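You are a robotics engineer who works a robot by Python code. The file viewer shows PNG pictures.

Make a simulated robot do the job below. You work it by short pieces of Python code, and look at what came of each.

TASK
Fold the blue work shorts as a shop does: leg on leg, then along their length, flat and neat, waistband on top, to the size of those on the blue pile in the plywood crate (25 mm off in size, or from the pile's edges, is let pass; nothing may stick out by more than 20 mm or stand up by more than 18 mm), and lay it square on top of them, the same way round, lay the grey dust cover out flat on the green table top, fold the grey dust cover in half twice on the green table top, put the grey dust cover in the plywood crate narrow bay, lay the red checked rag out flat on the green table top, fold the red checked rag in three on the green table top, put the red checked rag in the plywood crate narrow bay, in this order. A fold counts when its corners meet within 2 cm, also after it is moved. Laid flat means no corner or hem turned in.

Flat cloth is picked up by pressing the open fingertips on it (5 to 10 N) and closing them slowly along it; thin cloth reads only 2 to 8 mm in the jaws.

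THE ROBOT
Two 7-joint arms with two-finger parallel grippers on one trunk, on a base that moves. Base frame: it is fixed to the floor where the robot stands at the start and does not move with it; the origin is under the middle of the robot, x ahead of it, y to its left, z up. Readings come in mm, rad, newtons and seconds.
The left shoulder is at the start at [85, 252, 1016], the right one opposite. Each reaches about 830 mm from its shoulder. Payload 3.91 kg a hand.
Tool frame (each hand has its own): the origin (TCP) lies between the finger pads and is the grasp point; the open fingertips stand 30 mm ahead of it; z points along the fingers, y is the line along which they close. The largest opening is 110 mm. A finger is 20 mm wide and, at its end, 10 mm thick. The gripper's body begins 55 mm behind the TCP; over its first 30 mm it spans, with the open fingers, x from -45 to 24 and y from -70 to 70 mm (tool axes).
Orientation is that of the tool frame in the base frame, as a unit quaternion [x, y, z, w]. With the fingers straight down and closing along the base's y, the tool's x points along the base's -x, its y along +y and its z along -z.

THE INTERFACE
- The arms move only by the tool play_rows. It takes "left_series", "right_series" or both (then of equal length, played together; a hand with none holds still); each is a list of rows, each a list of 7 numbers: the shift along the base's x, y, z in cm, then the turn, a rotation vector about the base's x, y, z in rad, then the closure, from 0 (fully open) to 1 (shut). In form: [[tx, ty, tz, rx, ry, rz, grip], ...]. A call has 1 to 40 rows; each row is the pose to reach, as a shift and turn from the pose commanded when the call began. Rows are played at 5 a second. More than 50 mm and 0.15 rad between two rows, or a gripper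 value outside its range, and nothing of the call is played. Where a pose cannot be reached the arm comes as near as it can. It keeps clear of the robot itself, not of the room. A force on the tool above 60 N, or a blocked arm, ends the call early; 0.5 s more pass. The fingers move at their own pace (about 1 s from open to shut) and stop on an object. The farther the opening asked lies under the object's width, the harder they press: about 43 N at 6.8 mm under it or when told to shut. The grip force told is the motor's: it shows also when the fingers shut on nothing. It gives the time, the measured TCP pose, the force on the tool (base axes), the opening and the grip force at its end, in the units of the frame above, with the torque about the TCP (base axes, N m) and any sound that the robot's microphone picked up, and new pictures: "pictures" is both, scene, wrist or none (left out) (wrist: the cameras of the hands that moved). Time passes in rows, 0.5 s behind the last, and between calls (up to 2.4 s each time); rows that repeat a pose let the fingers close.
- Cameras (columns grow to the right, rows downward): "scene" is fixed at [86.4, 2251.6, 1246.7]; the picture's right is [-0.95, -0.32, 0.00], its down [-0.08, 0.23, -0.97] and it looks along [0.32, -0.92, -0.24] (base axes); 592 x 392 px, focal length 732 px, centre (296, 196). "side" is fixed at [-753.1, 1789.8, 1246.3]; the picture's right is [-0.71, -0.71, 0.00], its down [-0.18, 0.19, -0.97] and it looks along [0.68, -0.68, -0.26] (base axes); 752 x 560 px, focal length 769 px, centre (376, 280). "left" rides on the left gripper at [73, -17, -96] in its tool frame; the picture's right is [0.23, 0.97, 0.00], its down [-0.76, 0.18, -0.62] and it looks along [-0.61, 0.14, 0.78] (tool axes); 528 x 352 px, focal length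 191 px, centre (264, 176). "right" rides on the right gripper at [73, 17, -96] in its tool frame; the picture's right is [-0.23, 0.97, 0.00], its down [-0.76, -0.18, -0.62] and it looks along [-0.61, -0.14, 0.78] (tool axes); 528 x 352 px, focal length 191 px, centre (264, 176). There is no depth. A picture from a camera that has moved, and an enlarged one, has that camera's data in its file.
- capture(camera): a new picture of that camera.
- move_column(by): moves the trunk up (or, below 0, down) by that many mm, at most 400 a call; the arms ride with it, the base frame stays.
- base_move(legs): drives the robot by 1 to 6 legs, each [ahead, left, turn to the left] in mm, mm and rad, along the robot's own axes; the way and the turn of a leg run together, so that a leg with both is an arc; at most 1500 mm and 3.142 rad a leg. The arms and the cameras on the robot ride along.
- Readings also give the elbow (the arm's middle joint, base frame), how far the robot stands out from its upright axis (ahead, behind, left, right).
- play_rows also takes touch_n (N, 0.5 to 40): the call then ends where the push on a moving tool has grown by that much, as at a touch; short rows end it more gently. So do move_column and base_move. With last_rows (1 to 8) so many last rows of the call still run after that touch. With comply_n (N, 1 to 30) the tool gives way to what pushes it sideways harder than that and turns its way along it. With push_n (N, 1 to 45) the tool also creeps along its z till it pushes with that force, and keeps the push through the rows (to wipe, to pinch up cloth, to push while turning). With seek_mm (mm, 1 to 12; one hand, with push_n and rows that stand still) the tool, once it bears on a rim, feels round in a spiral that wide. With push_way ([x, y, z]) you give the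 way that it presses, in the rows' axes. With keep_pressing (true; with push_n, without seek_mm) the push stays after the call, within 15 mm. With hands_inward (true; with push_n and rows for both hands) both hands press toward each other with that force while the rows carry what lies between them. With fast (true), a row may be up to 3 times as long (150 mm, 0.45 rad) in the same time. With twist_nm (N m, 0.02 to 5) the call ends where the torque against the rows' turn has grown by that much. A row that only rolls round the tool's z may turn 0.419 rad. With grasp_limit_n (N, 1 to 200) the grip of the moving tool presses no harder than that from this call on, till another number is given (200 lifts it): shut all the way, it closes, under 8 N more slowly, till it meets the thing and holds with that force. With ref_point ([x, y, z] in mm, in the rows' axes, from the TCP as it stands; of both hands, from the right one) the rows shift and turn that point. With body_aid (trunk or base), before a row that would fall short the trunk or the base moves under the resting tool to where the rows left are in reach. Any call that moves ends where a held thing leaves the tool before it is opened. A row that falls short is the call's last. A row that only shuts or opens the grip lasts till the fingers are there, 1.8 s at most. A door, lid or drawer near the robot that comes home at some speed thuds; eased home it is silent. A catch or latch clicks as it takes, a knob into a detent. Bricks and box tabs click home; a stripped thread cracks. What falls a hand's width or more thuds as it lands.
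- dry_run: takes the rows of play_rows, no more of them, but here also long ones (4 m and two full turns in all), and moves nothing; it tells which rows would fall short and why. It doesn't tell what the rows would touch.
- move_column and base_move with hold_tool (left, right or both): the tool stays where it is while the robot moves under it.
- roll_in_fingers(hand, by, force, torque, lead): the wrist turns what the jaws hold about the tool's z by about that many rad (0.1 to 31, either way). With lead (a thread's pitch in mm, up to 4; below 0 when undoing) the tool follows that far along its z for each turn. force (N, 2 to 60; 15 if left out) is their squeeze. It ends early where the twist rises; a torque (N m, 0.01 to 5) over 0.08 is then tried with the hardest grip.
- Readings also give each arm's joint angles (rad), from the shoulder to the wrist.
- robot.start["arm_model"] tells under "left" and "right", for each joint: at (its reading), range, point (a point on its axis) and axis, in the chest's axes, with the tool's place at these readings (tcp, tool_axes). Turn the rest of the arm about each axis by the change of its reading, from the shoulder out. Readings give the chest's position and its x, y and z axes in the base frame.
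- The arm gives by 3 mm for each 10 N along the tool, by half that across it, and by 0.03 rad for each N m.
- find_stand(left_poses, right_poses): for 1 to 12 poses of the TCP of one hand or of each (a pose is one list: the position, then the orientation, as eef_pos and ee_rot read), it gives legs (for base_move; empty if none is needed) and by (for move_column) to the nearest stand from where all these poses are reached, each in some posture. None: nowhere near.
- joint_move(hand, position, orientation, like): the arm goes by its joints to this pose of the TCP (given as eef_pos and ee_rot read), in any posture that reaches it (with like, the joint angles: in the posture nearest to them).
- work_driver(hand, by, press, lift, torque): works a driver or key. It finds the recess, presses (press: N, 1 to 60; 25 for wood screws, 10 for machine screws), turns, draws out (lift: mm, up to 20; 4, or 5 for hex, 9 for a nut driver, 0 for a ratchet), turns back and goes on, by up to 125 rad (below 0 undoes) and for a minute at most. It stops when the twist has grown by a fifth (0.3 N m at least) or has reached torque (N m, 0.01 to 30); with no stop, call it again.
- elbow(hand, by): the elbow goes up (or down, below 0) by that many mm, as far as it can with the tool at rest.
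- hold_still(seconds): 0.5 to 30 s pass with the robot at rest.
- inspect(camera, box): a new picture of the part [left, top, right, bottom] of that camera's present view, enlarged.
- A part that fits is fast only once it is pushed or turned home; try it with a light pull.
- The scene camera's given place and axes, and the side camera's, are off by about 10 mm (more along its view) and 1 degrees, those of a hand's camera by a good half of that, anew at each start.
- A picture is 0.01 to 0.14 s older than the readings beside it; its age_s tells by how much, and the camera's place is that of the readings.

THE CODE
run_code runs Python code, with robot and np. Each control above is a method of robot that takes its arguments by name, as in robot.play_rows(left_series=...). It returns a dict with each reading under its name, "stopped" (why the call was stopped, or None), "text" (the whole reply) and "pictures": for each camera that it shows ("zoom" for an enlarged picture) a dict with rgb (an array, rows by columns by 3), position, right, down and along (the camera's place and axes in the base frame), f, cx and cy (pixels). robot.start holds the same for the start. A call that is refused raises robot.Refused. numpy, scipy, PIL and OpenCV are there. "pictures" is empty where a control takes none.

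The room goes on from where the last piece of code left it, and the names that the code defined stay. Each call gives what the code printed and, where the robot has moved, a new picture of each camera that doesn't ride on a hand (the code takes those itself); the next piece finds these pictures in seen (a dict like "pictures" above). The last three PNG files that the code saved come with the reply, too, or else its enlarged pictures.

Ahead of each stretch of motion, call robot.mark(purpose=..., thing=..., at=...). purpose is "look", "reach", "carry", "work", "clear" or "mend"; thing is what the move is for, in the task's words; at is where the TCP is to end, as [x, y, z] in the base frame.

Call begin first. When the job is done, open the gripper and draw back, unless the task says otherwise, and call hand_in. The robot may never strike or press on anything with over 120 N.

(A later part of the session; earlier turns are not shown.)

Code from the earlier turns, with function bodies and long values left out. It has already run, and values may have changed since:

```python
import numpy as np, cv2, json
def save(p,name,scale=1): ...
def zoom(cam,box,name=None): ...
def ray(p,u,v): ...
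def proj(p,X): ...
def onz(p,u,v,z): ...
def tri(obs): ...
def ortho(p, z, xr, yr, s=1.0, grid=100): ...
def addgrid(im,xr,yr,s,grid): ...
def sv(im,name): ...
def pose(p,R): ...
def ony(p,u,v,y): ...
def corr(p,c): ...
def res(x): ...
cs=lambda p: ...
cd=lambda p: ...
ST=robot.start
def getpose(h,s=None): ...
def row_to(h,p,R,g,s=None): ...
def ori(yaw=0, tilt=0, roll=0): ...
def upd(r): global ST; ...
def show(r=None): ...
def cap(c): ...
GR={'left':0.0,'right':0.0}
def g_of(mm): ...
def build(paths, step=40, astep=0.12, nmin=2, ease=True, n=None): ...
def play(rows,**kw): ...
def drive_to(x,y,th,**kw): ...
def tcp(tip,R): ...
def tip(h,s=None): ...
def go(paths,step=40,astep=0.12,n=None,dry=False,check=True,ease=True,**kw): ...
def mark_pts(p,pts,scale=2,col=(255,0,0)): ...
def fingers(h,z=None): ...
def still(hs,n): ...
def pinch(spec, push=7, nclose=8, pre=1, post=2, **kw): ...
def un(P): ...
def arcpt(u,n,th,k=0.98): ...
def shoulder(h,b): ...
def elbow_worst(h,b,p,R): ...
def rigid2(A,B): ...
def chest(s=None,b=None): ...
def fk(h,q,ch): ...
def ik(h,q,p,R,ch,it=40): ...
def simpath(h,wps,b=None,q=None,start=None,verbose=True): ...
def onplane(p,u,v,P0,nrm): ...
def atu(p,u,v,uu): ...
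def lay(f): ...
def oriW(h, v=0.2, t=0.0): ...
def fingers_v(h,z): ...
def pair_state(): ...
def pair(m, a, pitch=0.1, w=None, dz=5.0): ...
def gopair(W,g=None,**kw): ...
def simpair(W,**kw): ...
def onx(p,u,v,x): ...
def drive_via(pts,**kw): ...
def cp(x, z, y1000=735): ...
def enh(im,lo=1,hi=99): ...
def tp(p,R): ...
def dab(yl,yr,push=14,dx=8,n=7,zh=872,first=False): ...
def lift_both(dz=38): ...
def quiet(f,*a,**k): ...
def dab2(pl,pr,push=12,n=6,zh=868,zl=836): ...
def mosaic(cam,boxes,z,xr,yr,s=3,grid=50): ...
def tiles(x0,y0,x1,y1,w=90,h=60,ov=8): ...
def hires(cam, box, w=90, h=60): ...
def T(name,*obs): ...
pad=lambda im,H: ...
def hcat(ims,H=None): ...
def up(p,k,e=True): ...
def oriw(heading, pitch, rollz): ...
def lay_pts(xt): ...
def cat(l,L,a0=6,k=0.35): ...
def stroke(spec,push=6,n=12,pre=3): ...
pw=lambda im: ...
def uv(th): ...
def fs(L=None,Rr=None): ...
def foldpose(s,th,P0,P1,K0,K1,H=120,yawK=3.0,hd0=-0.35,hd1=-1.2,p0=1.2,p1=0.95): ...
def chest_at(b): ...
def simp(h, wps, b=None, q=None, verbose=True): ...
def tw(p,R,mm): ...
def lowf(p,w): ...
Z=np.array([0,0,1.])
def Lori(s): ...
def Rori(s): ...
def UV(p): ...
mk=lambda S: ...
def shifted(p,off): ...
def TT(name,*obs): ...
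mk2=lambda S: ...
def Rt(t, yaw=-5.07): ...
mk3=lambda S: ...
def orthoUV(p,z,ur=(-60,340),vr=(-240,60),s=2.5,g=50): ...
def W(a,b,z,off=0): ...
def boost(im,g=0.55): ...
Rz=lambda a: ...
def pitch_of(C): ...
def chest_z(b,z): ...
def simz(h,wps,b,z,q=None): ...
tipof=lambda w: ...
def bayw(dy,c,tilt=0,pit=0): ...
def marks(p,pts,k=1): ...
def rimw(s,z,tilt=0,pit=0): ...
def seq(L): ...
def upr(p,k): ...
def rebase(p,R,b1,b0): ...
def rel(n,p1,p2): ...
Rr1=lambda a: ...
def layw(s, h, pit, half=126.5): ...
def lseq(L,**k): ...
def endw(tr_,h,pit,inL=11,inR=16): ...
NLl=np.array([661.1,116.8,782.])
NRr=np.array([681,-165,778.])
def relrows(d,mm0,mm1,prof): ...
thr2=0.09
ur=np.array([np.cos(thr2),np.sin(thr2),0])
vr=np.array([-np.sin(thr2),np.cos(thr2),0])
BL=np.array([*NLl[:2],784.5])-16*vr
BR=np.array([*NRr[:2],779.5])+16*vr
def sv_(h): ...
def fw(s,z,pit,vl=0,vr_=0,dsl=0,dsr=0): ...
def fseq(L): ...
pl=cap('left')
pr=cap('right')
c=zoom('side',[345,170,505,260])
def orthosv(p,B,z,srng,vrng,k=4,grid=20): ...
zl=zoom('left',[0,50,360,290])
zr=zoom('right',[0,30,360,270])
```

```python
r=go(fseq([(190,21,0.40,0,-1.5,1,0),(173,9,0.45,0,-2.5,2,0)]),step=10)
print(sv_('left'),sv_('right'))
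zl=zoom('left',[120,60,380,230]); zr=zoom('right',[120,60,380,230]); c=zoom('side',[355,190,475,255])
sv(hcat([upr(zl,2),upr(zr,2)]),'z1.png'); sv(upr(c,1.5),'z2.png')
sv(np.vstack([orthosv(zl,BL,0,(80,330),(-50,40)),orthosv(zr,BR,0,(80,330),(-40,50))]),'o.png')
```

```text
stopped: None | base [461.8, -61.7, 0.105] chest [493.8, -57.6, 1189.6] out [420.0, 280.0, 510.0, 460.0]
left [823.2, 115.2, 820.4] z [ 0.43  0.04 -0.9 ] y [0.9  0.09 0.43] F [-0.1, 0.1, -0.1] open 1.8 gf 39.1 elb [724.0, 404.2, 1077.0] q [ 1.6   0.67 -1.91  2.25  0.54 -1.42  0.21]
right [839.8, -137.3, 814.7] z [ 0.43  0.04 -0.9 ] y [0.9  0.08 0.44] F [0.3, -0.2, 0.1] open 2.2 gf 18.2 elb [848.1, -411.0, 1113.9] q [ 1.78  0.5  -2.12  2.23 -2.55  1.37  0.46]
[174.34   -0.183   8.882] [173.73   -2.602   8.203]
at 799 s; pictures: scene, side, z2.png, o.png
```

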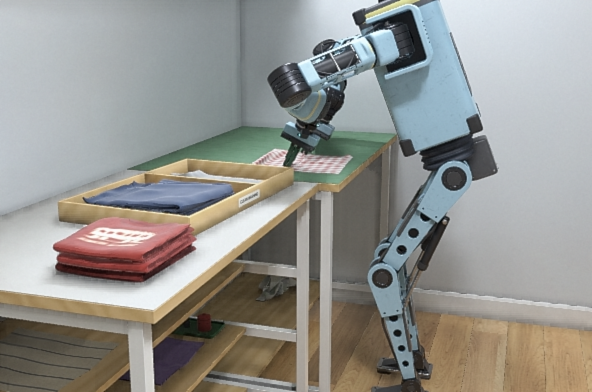

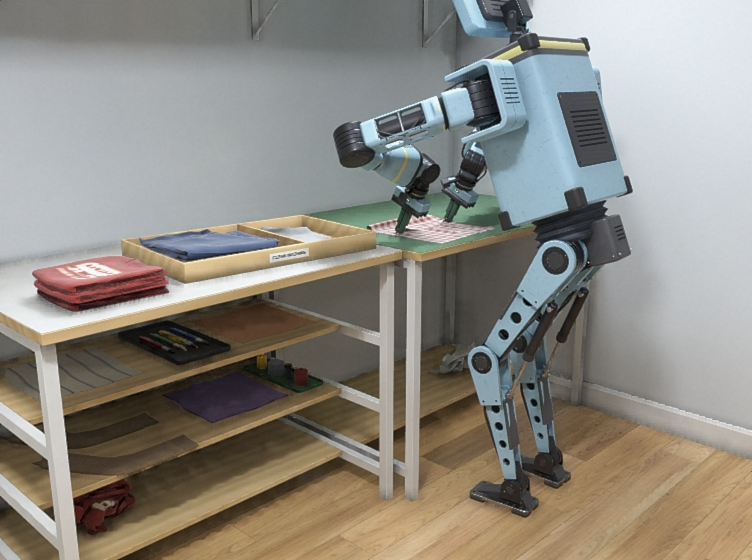

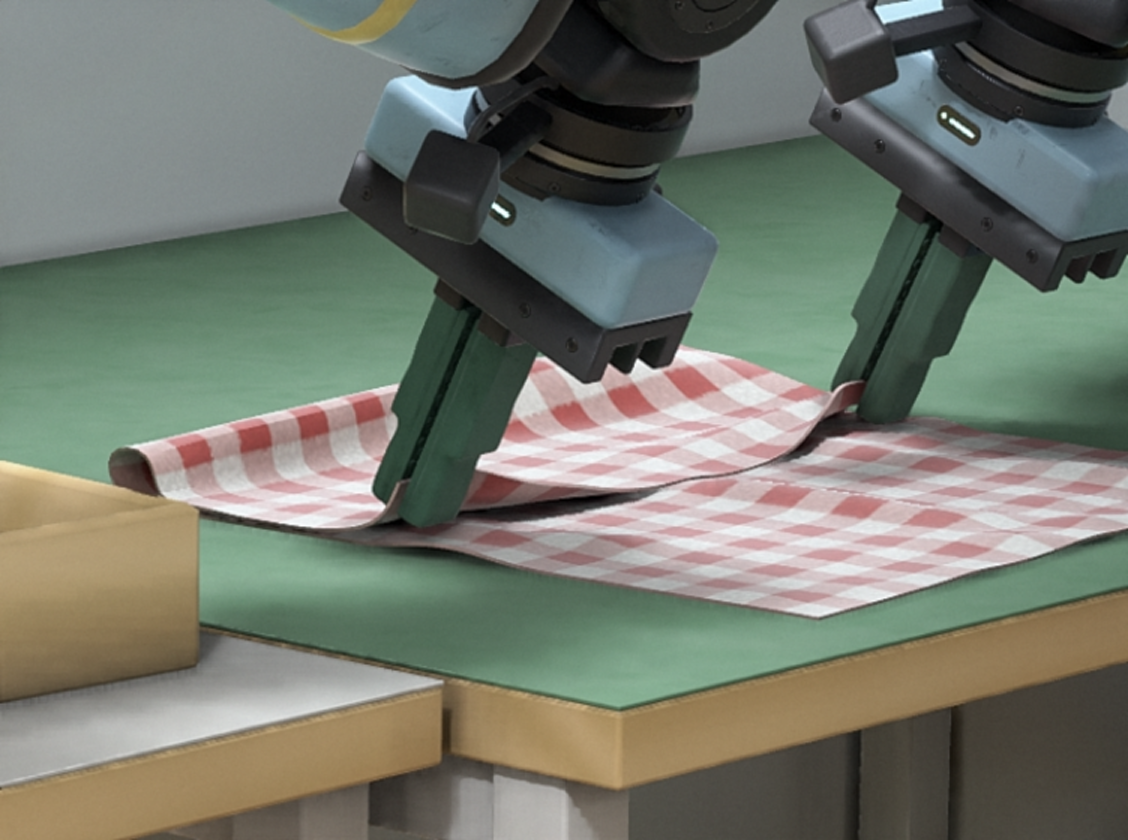

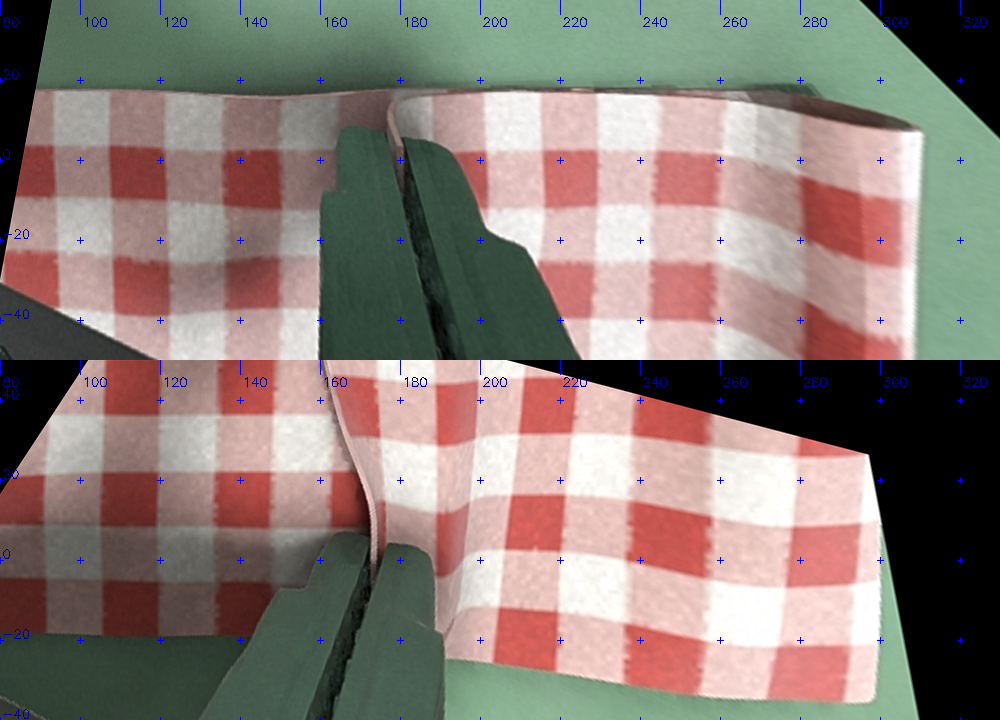

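```python
def fwo(s,z,pit,mm,vl=0,vr_=0,dsl=0,dsr=0):
    a,b=fw(s,z,pit,vl,vr_,dsl,dsr); g=1.0 if mm is None else g_of(mm)
    return (a[0],a[1],g),(b[0],b[1],g)
def fseqo(L):
    w=[fwo(*x) for x in L]; return {'left':[x[0] for x in w],'right':[x[1] for x in w]}
r=go(fseqo([(173,8.5,0.45,None,0,-2.5,-1.5,0.5),(173,10,0.45,12,0,-2.5,-1.5,0.5),(171,14,0.45,20,0,-2.5,-1.5,0.5)]),n=4,ease=False)
robot.mark(purpose='clear',thing='red checked rag',at=[float(x) for x in fw(130,42,0.03)[0][0]])
r=go(fseqo([(163,28,0.40,28,0,-2.5,-1.5,0),(148,40,0.25,34,0,-2.5,0,0),(130,42,0.03,34,0,-2.5,0,0)]),step=16,astep=0.09)
print(sv_('left'),sv_('right'))
zl=zoom('left',[150,50,480,270]); zr=zoom('right',[150,50,480,270]); c=zoom('side',[355,190,505,255])
sv(upr(c,1.5),'z2.png')
sv(np.vstack([orthosv(zl,BL,1,(60,330),(-50,40)),orthosv(zr,BR,1,(60,330),(-40,50))]),'o.png')
```

```text
stopped: None | base [461.8, -61.7, 0.105] chest [493.9, -57.6, 1189.0] out [420.0, 280.0, 510.0, 460.0]
left [818.7, 114.8, 825.5] z [ 0.44  0.04 -0.9 ] y [0.89 0.08 0.44] F [-0.1, 0.2, 0.1] open 20.2 gf 0.0 elb [724.0, 405.0, 1077.1] q [ 1.61  0.67 -1.9   2.28  0.54 -1.44  0.22]
right [837.1, -137.8, 820.4] z [ 0.44  0.04 -0.9 ] y [0.9  0.09 0.44] F [0.1, -0.3, 0.0] open 19.8 gf 0.1 elb [850.9, -408.0, 1119.0] q [ 1.8   0.49 -2.13  2.25 -2.54  1.38  0.47]
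stopped: None | base [461.8, -61.7, 0.105] chest [493.9, -57.7, 1189.5] out [420.0, 280.0, 510.0, 480.0]
left [791.1, 112.5, 857.0] z [ 0.03  0.   -1.  ] y [1.   0.09 0.03] F [0.2, -0.3, 0.2] open 33.1 gf 0.0 elb [730.7, 410.0, 1108.2] q [ 1.7   0.69 -1.78  2.22  1.16 -1.4   0.01]
right [809.4, -139.7, 851.9] z [ 0.03  0.   -1.  ] y [1.   0.09 0.03] F [0.1, 0.0, 0.2] open 33.8 gf 0.0 elb [848.1, -427.1, 1148.1] q [ 1.88  0.55 -1.99  2.21 -1.93  1.25  0.18]
[130.061  -0.053  42.516] [131.006  -2.298  42.412]
at 802 s; pictures: scene, side, z2.png, o.png
```

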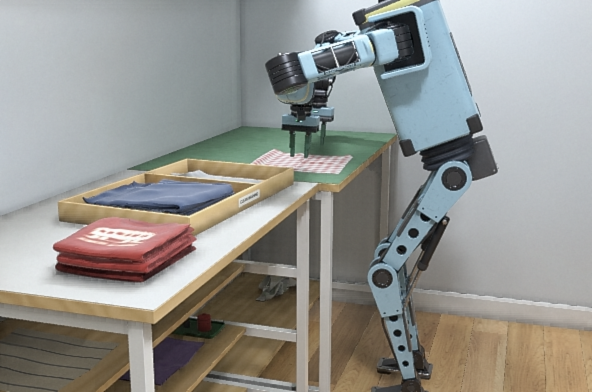

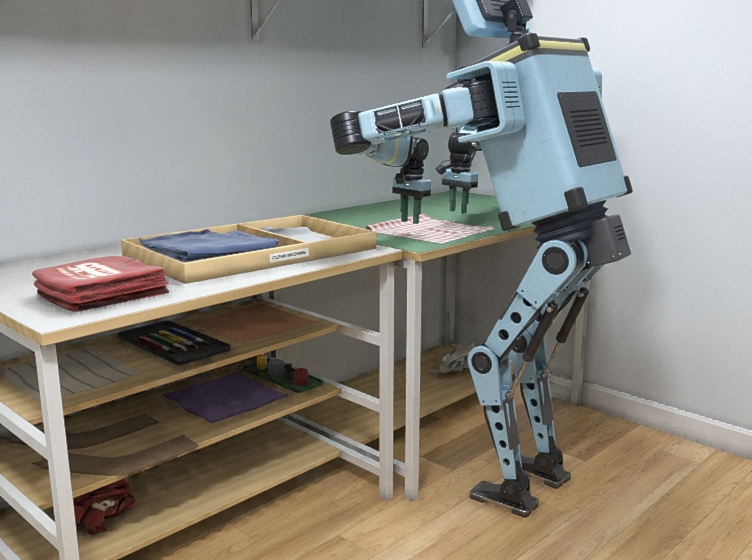

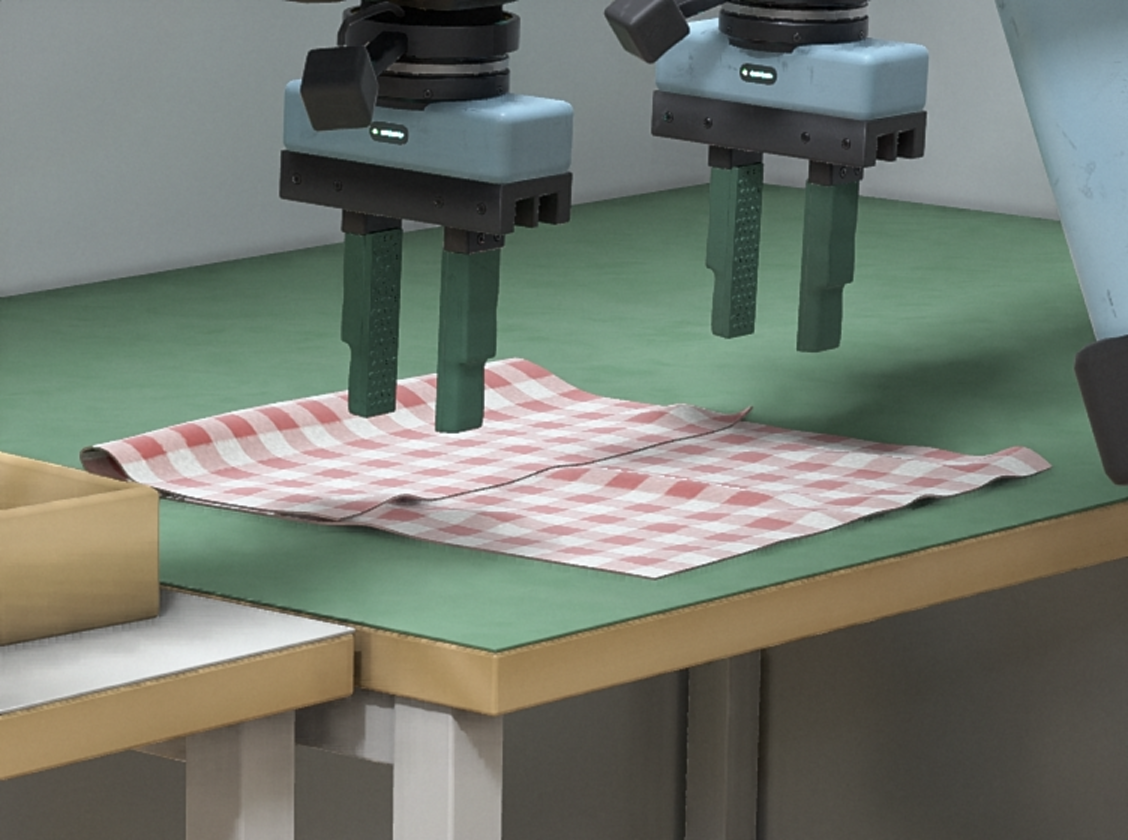

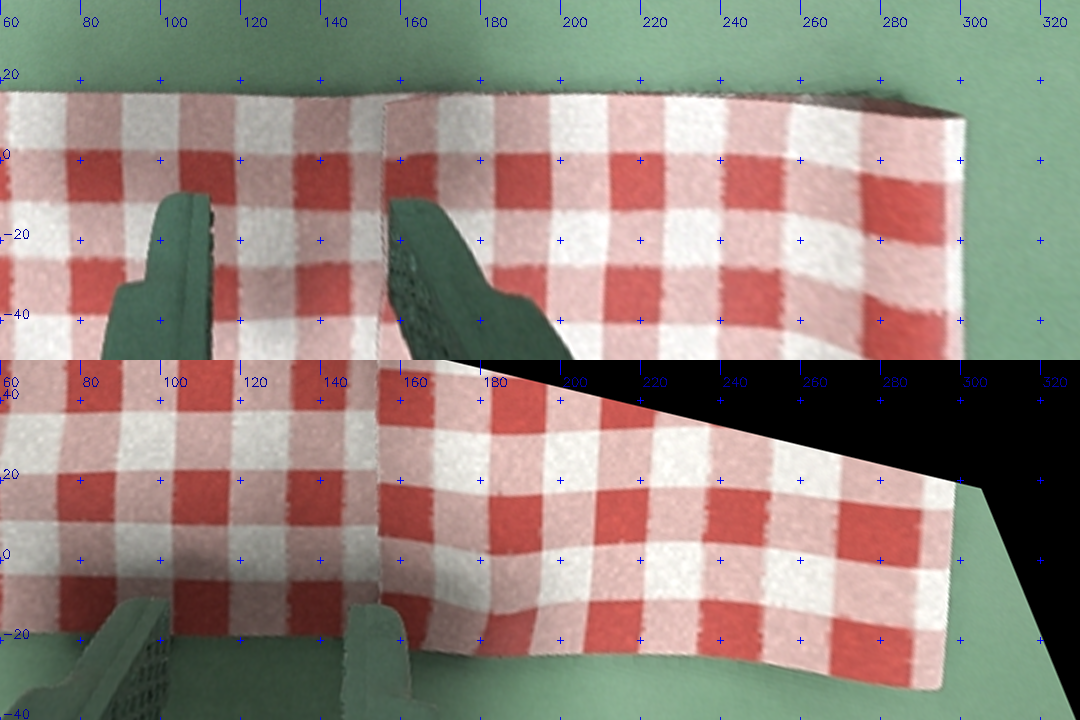

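```python
robot.mark(purpose='reach',thing='red checked rag',at=[668,101,857])
r=drive_to(339,-73,0.106)
print(sv_('left'),sv_('right'))
zl=zoom('left',[180,70,400,220]); zr=zoom('right',[180,70,400,220]); c=zoom('side',[395,190,505,255])
sv(hcat([upr(zl,2),upr(zr,2)]),'z1.png'); sv(upr(c,1.5),'z2.png')
sv(np.vstack([orthosv(zl,BL,0,(-50,150),(-50,40)),orthosv(zr,BR,0,(-50,150),(-40,50))]),'o.png')
```

```text
stopped: None | base [339.1, -73.1, 0.108] chest [370.1, -68.6, 1189.4] out [420.0, 280.0, 510.0, 480.0]
left [667.7, 102.0, 856.9] z [ 0.03 -0.   -1.  ] y [1.   0.09 0.03] F [-0.1, -0.4, 0.4] open 33.1 gf 0.0 elb [606.9, 399.8, 1107.8] q [ 1.7   0.69 -1.78  2.22  1.16 -1.4   0.  ]
right [684.8, -150.5, 852.1] z [ 0.03 -0.   -1.  ] y [1.   0.09 0.03] F [0.3, -0.5, 0.2] open 33.8 gf 0.0 elb [725.9, -437.0, 1147.9] q [ 1.88  0.55 -1.99  2.21 -1.93  1.25  0.18]
[ 6.132  0.584 42.413] [ 5.891 -1.98  42.611]
at 804 s; pictures: scene, side, z2.png, o.png
```

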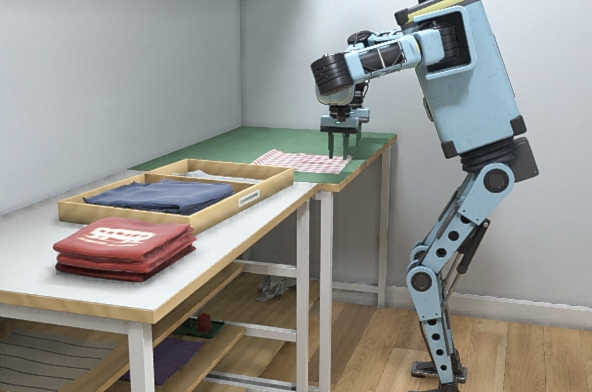

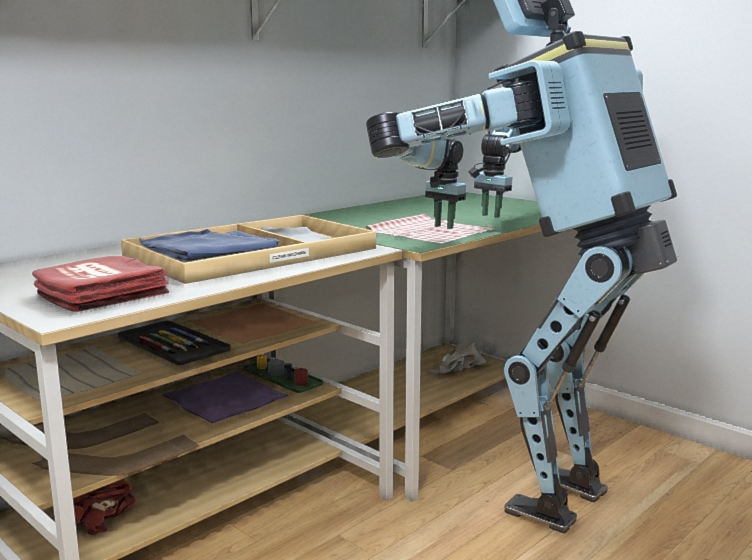

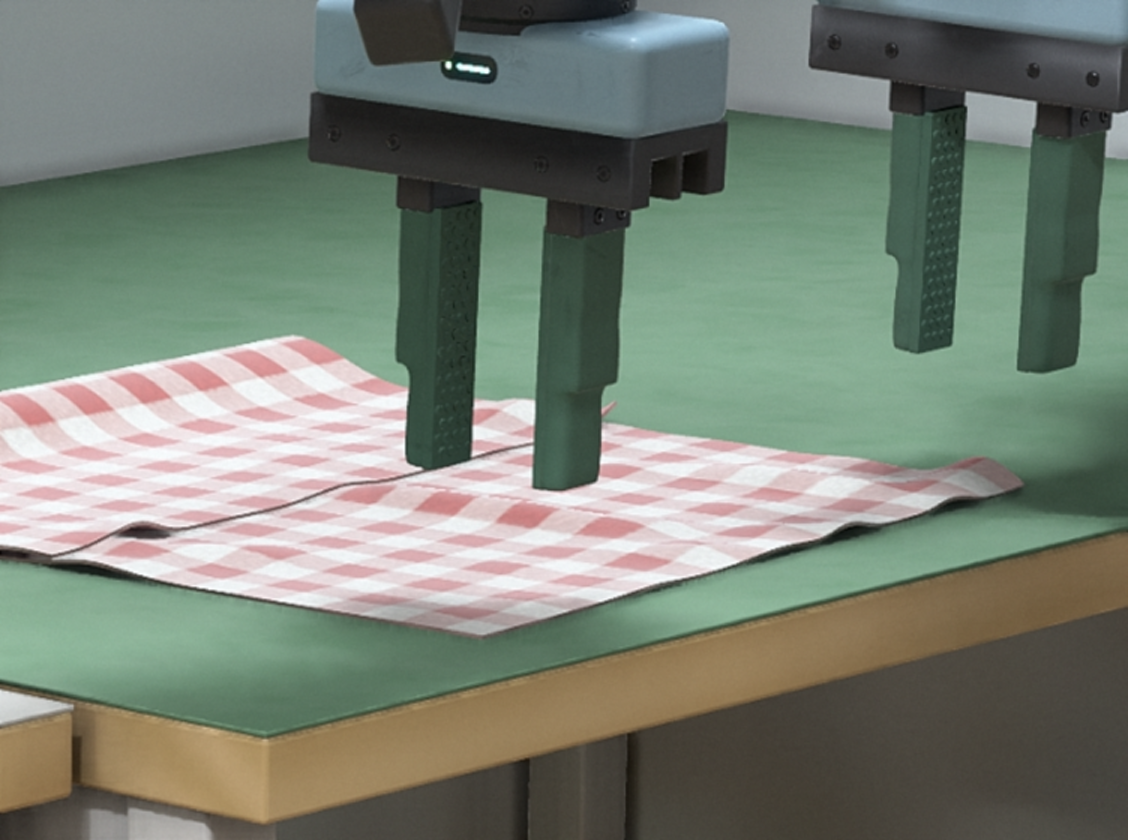

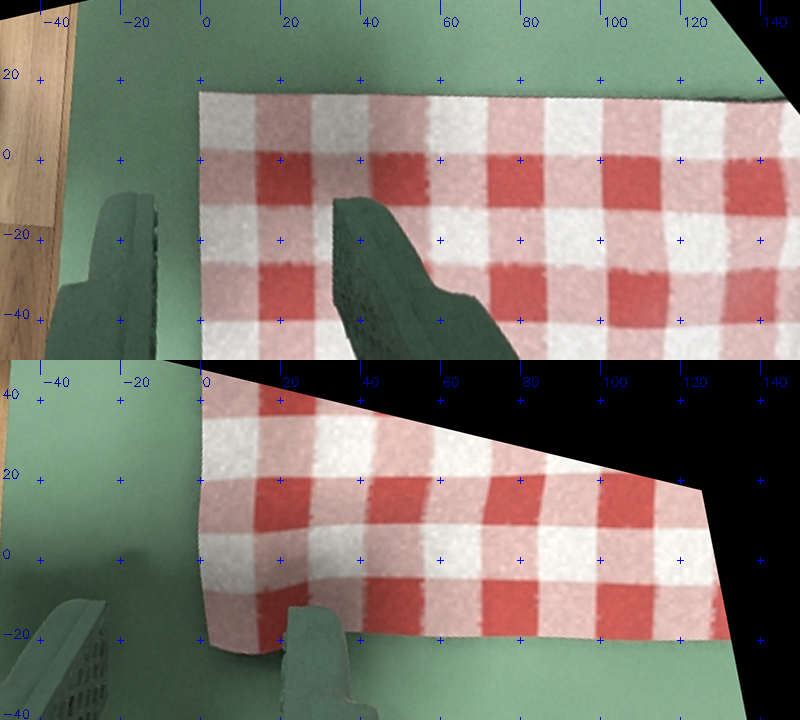

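```python
robot.mark(purpose='reach',thing='red checked rag',at=[float(x) for x in fw(22,0,0.025)[0][0]])
r=go(fseqo([(5.5,16,0.025,34,1,-2),(5.5,1,0.025,34,1,-2)]),step=13)
r=pinch({'left':16*ur,'right':16*ur},push=8.5,nclose=10,pre=4,post=2,push_way=[0,0,-1])
print(sv_('left'),sv_('right'))
zl=zoom('left',[205,85,325,165]); zr=zoom('right',[195,70,345,170])
sv(hcat([upr(zl,1.5),upr(zr,1.5)]),'z1.png')
```

```text
stopped: None | base [338.8, -73.2, 0.108] chest [371.0, -68.5, 1189.5] out [420.0, 280.0, 510.0, 470.0]
left [667.7, 102.9, 814.6] z [ 0.03 -0.   -1.  ] y [1.   0.09 0.03] F [-0.3, -0.2, 0.6] open 33.1 gf 0.1 elb [603.0, 395.1, 1084.9] q [ 1.62  0.67 -1.82  2.15  1.07 -1.35 -0.01]
right [684.6, -150.4, 810.6] z [ 0.02 -0.   -1.  ] y [1.   0.09 0.02] F [0.1, -0.1, 0.4] open 33.8 gf 0.0 elb [722.8, -431.0, 1121.0] q [ 1.79  0.53 -2.03  2.14 -2.02  1.21  0.17]
stopped: None | base [338.7, -73.2, 0.108] chest [368.9, -68.7, 1189.7] out [420.0, 280.0, 500.0, 470.0]
left [680.2, 103.1, 813.9] z [ 0.02 -0.   -1.  ] y [1.   0.09 0.02] F [-5.8, -0.4, 8.7] open 0.0 gf 1.1 elb [605.7, 392.1, 1086.0] q [ 1.63  0.66 -1.8   2.1   1.1  -1.34 -0.06]
right [697.6, -148.7, 813.3] z [ 0.02  0.   -1.  ] y [1.   0.09 0.02] F [-6.2, -2.3, 10.1] open 2.9 gf 43.4 elb [724.0, -431.0, 1123.9] q [ 1.8   0.53 -2.01  2.09 -1.98  1.2   0.11]
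[18.425  0.567 -0.593] [18.55  -1.239  3.805]
at 809 s; pictures: scene, side, z1.png
```

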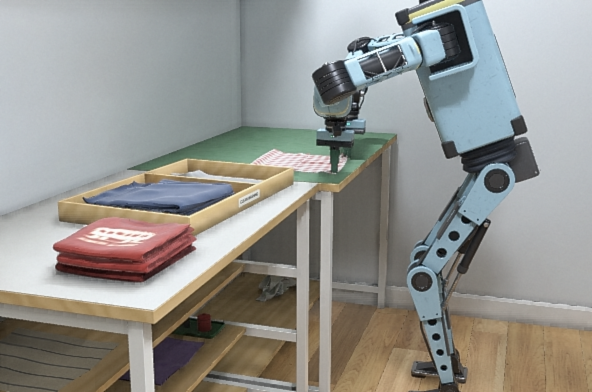

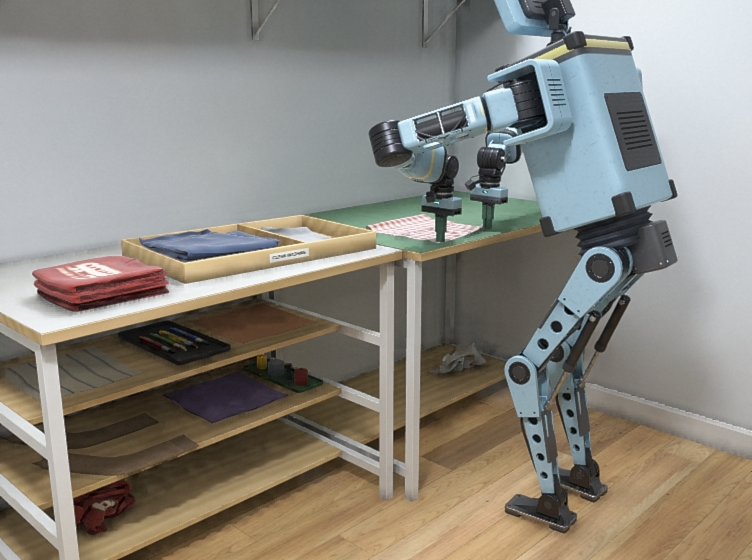

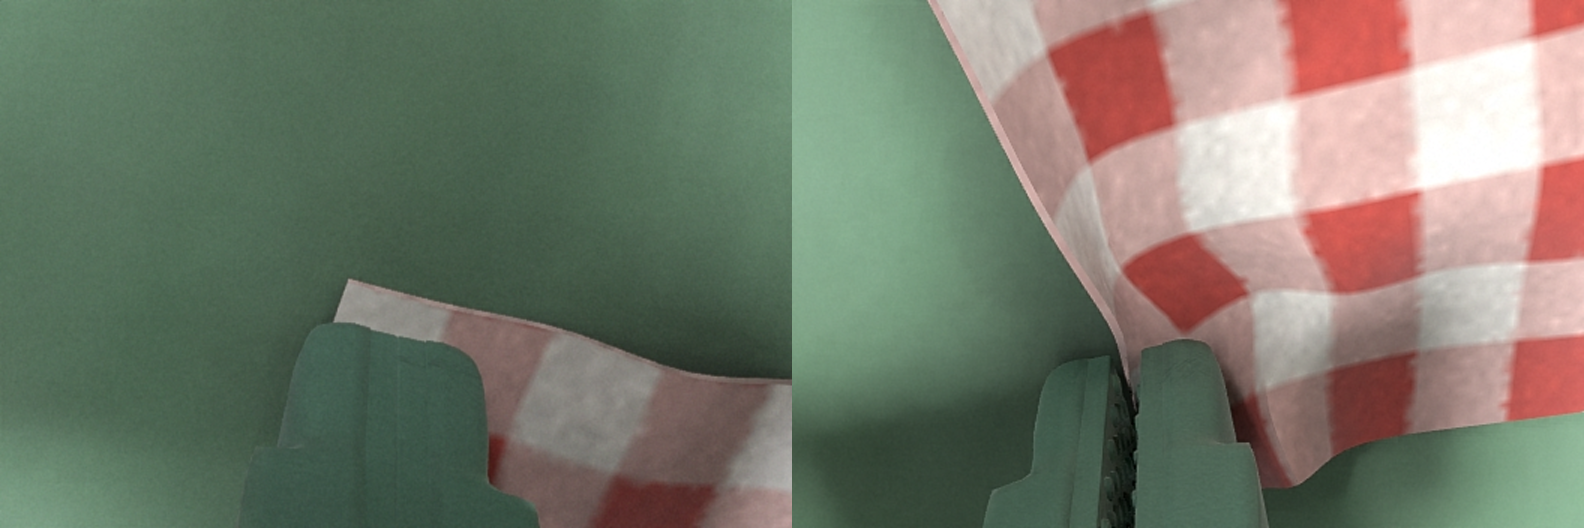

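```python
zr=zoom('right',[225,100,325,190]); c=zoom('side',[465,205,515,245]); d=zoom('scene',[320,145,370,185]); zl=zoom('left',[215,85,415,215])
sv(hcat([upr(zr,2),upr(zl,2)]),'z1.png'); sv(hcat([upr(c,1.2),upr(d,1.5)]),'z2.png')
print(ST['right_moment'],ST['left_moment'])
```

```text
[-0.06, 0.11, 0.03] [0.05, 0.16, -0.02]
at 809 s; pictures: z2.png
```

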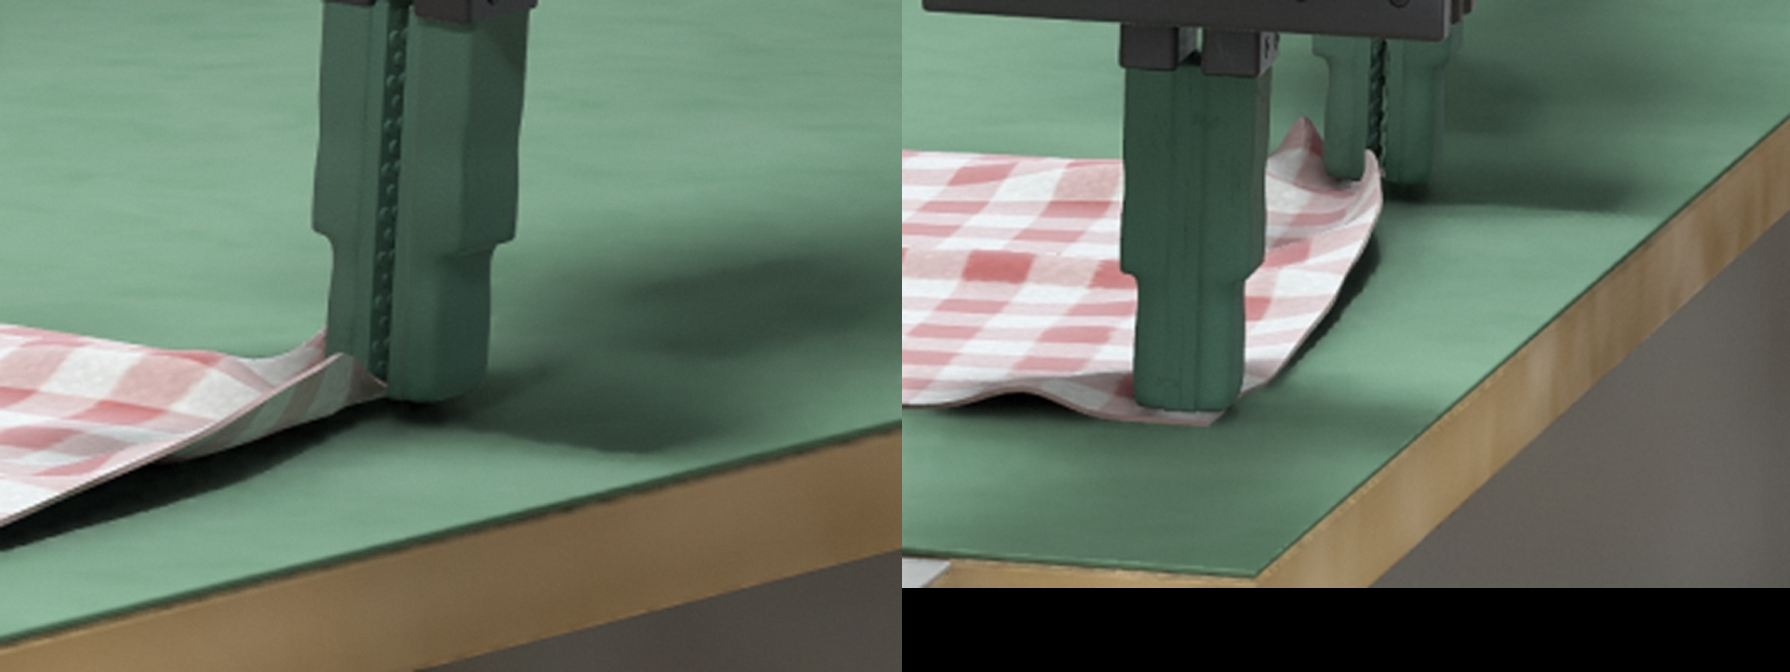

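View /workdir/runs/start0/z1.png

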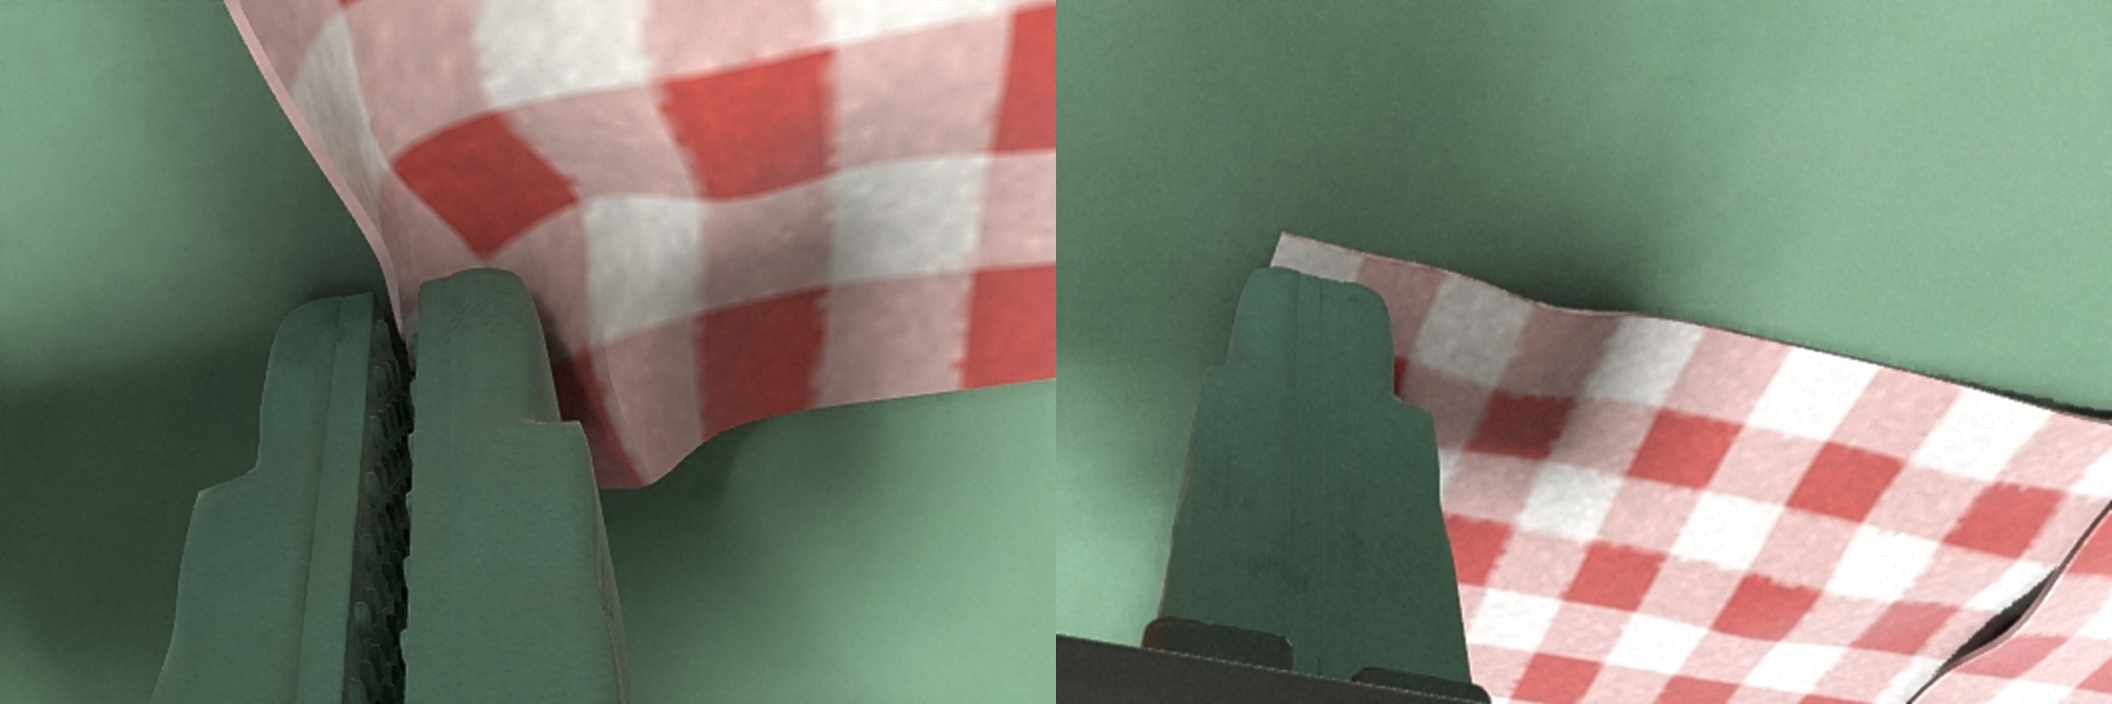

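```python
robot.mark(purpose='mend',thing='red checked rag',at=[float(x) for x in fw(12,10,0.01)[0][0]])
wl=[fwo(18,8,0.02,4,0.5)[0],fwo(13,12,0.01,34,1)[0],fwo(13,12,0.01,34,1)[0]]
wr=[fwo(18.5,10,0.025,None,0,-1.5)[1],fwo(17,18,0.025,None,0,-2)[1],fwo(17,18,0.025,None,0,-2)[1]]
r=go({'left':wl,'right':wr},n=5)
print(sv_('left'),sv_('right'),ST['left_moment'],ST['left_force'])
m0=np.array(ST['left_moment']); f0=np.array(ST['left_force'])
zr=zoom('right',[215,90,345,190]); d=zoom('scene',[320,145,370,185]); zl=zoom('left',[200,75,360,185]); c=zoom('side',[465,200,515,240])
sv(hcat([upr(zl,1.5),upr(zr,1.5)]),'z1.png'); sv(hcat([upr(c,1),upr(d,1.4)]),'z2.png'); sv(orthosv(zl,BL,0,(-30,90),(-40,30),k=6,grid=10),'o.png')
```

```text
stopped: None | base [338.7, -73.1, 0.108] chest [370.7, -68.5, 1189.6] out [420.0, 280.0, 510.0, 470.0]
left [678.5, 104.1, 823.9] z [ 0.01  0.   -1.  ] y [1.   0.09 0.01] F [0.1, -0.1, 0.2] open 34.2 gf 0.0 elb [606.0, 395.1, 1090.0] q [ 1.64  0.67 -1.79  2.13  1.12 -1.36 -0.05]
right [698.7, -149.9, 823.3] z [ 0.03  0.   -1.  ] y [1.   0.09 0.03] F [0.3, -0.2, 0.1] open 1.8 gf 43.7 elb [723.9, -434.9, 1129.0] q [ 1.82  0.55 -2.    2.12 -1.98  1.22  0.13]
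[16.572  1.813  9.402] [19.837 -2.507 13.812] [0.02, 0.02, 0.0] [0.1, -0.1, 0.2]
at 810 s; pictures: scene, side, z1.png, z2.png, o.png
```

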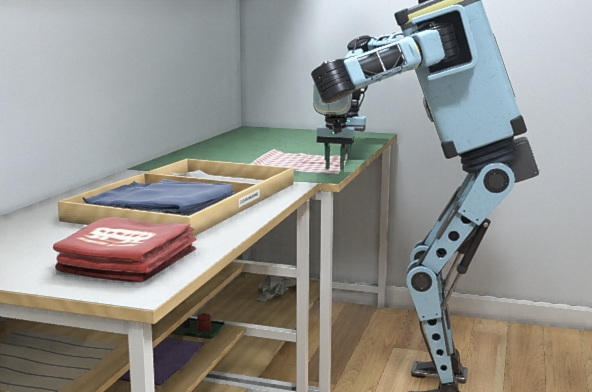

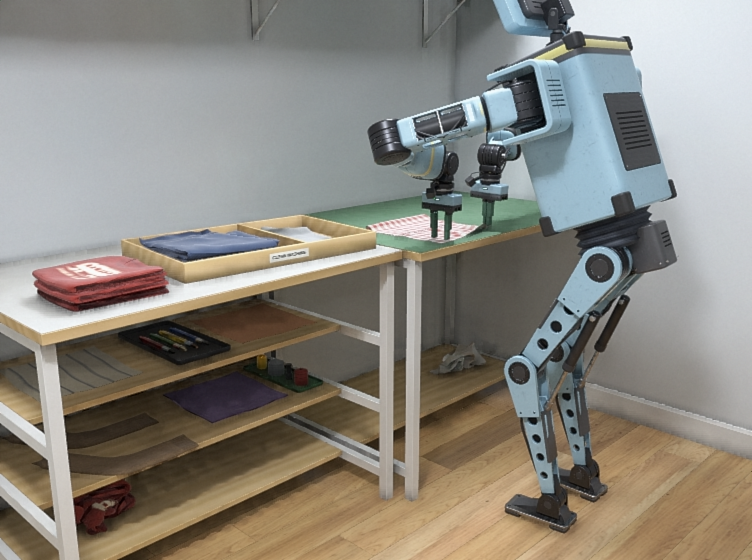

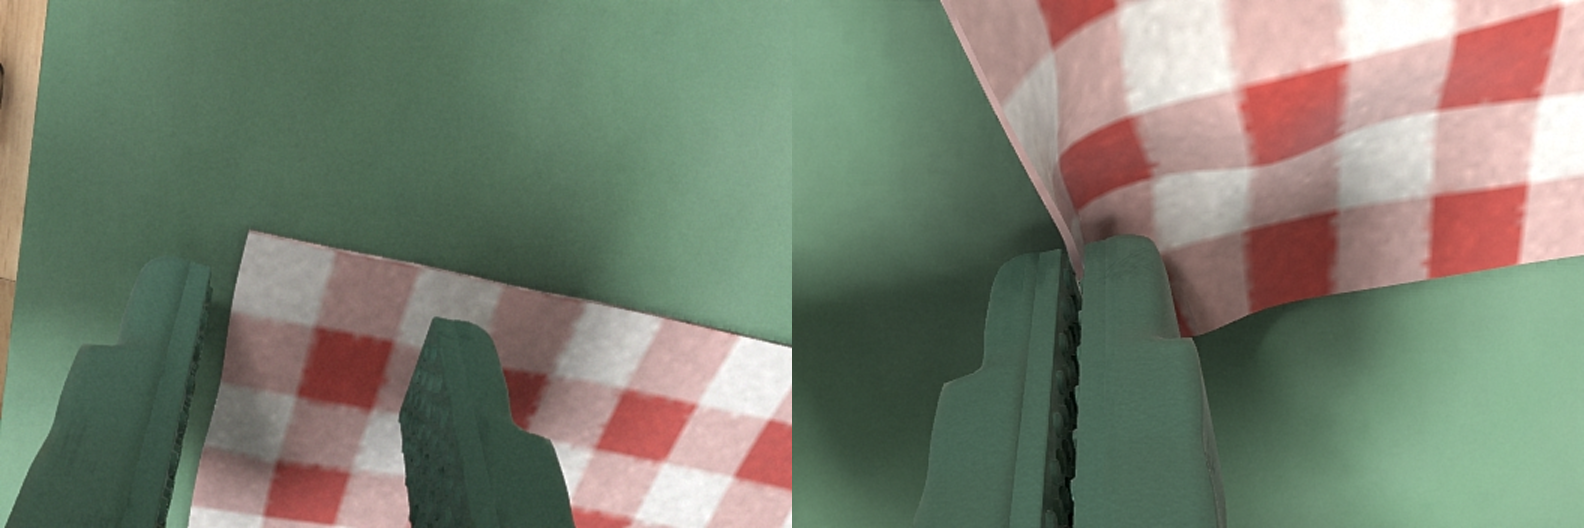

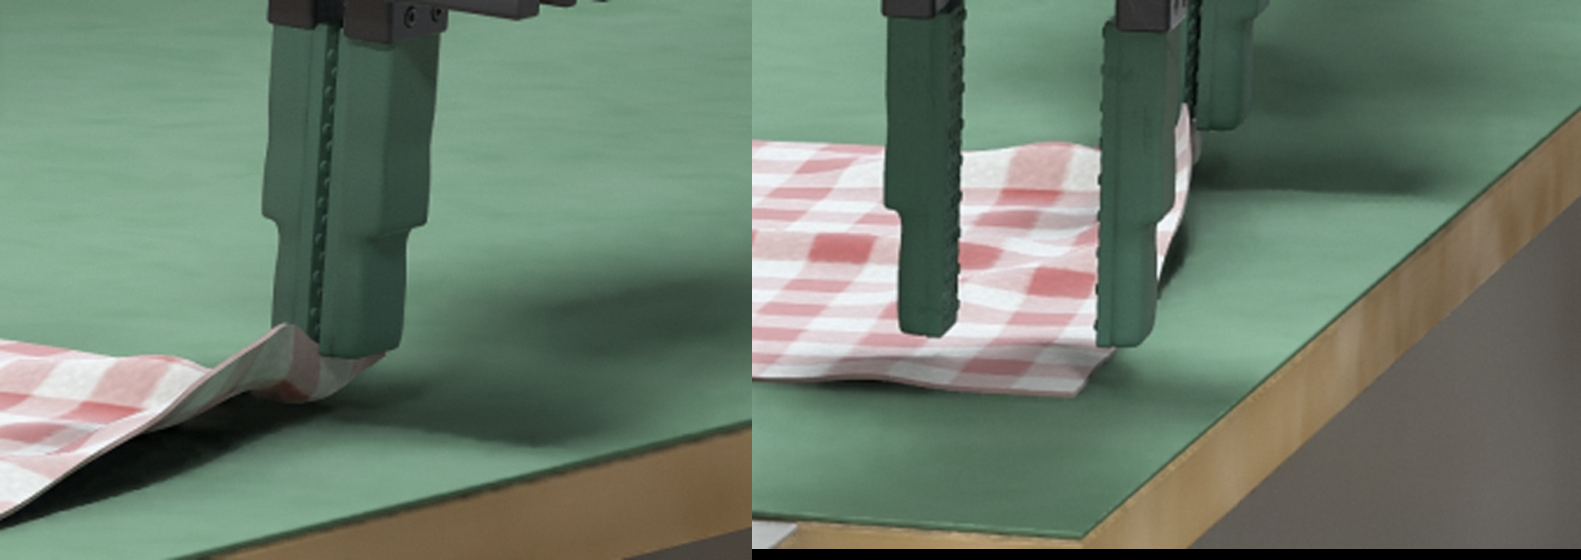

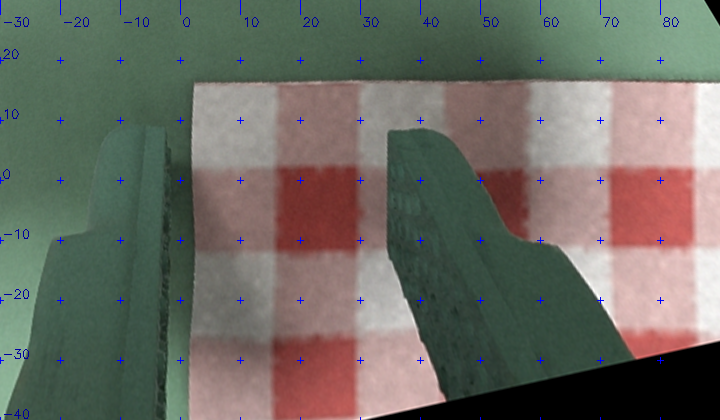

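```python
r=go({'left':[fwo(8,6,0.008,34,1)[0],fwo(7.5,0.5,0.008,34,1)[0]]},n=3)
print(sv_('left'),ST['left_moment'],ST['left_force'])
m0=np.array(ST['left_moment']); f0=np.array(ST['left_force'])
r=play({'left_series':[[0,0,0,0,0,0,GR['left']]]*3},push_n=9,push_way=[0,0,-1]); show()
dm=np.array(ST['left_moment'])-m0; df=np.array(ST['left_force'])-f0
print(sv_('left'),dm,df,'x of load',(-dm[1]*1000-30*df[0])/df[2])
zl=zoom('left',[205,85,325,165]); sv(upr(zl,1.5),'z1.png')
```

```text
stopped: None | base [338.8, -73.2, 0.108] chest [370.8, -68.5, 1189.6] out [420.0, 280.0, 510.0, 470.0]
left [669.2, 102.6, 814.3] z [ 0.01  0.   -1.  ] y [1.   0.09 0.01] F [0.4, 0.0, 0.3] open 34.2 gf 0.0 elb [604.0, 394.0, 1083.0] q [ 1.62  0.67 -1.8   2.14  1.09 -1.36 -0.03]
right [699.0, -149.9, 823.5] z [ 0.03  0.   -1.  ] y [1.   0.09 0.03] F [0.2, -0.2, 0.1] open 1.8 gf 43.0 elb [724.1, -435.2, 1130.0] q [ 1.82  0.55 -2.    2.12 -1.98  1.22  0.13]
[ 7.174  1.155 -0.198] [0.0, 0.05, 0.0] [0.4, 0.0, 0.3]
stopped: None | base [338.7, -73.1, 0.108] chest [369.9, -68.5, 1189.6] out [420.0, 280.0, 510.0, 470.0]
left [669.2, 102.6, 813.4] z [ 0.02  0.   -1.  ] y [1.   0.09 0.02] F [-1.8, 1.8, 10.8] open 33.8 gf 0.2 elb [602.9, 394.0, 1083.0] q [ 1.61  0.67 -1.8   2.14  1.08 -1.35 -0.03]
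right [698.3, -149.9, 823.2] z [ 0.03  0.   -1.  ] y [1.   0.09 0.03] F [0.3, -0.1, 0.1] open 1.8 gf 42.9 elb [724.0, -434.9, 1129.0] q [ 1.82  0.55 -2.    2.12 -1.98  1.22  0.13]
[ 7.385  1.103 -1.094] [ 0.03 -0.13  0.04] [-2.2  1.8 10.5] x of load 18.666666666666668
at 812 s; pictures: scene, side, z1.png
```

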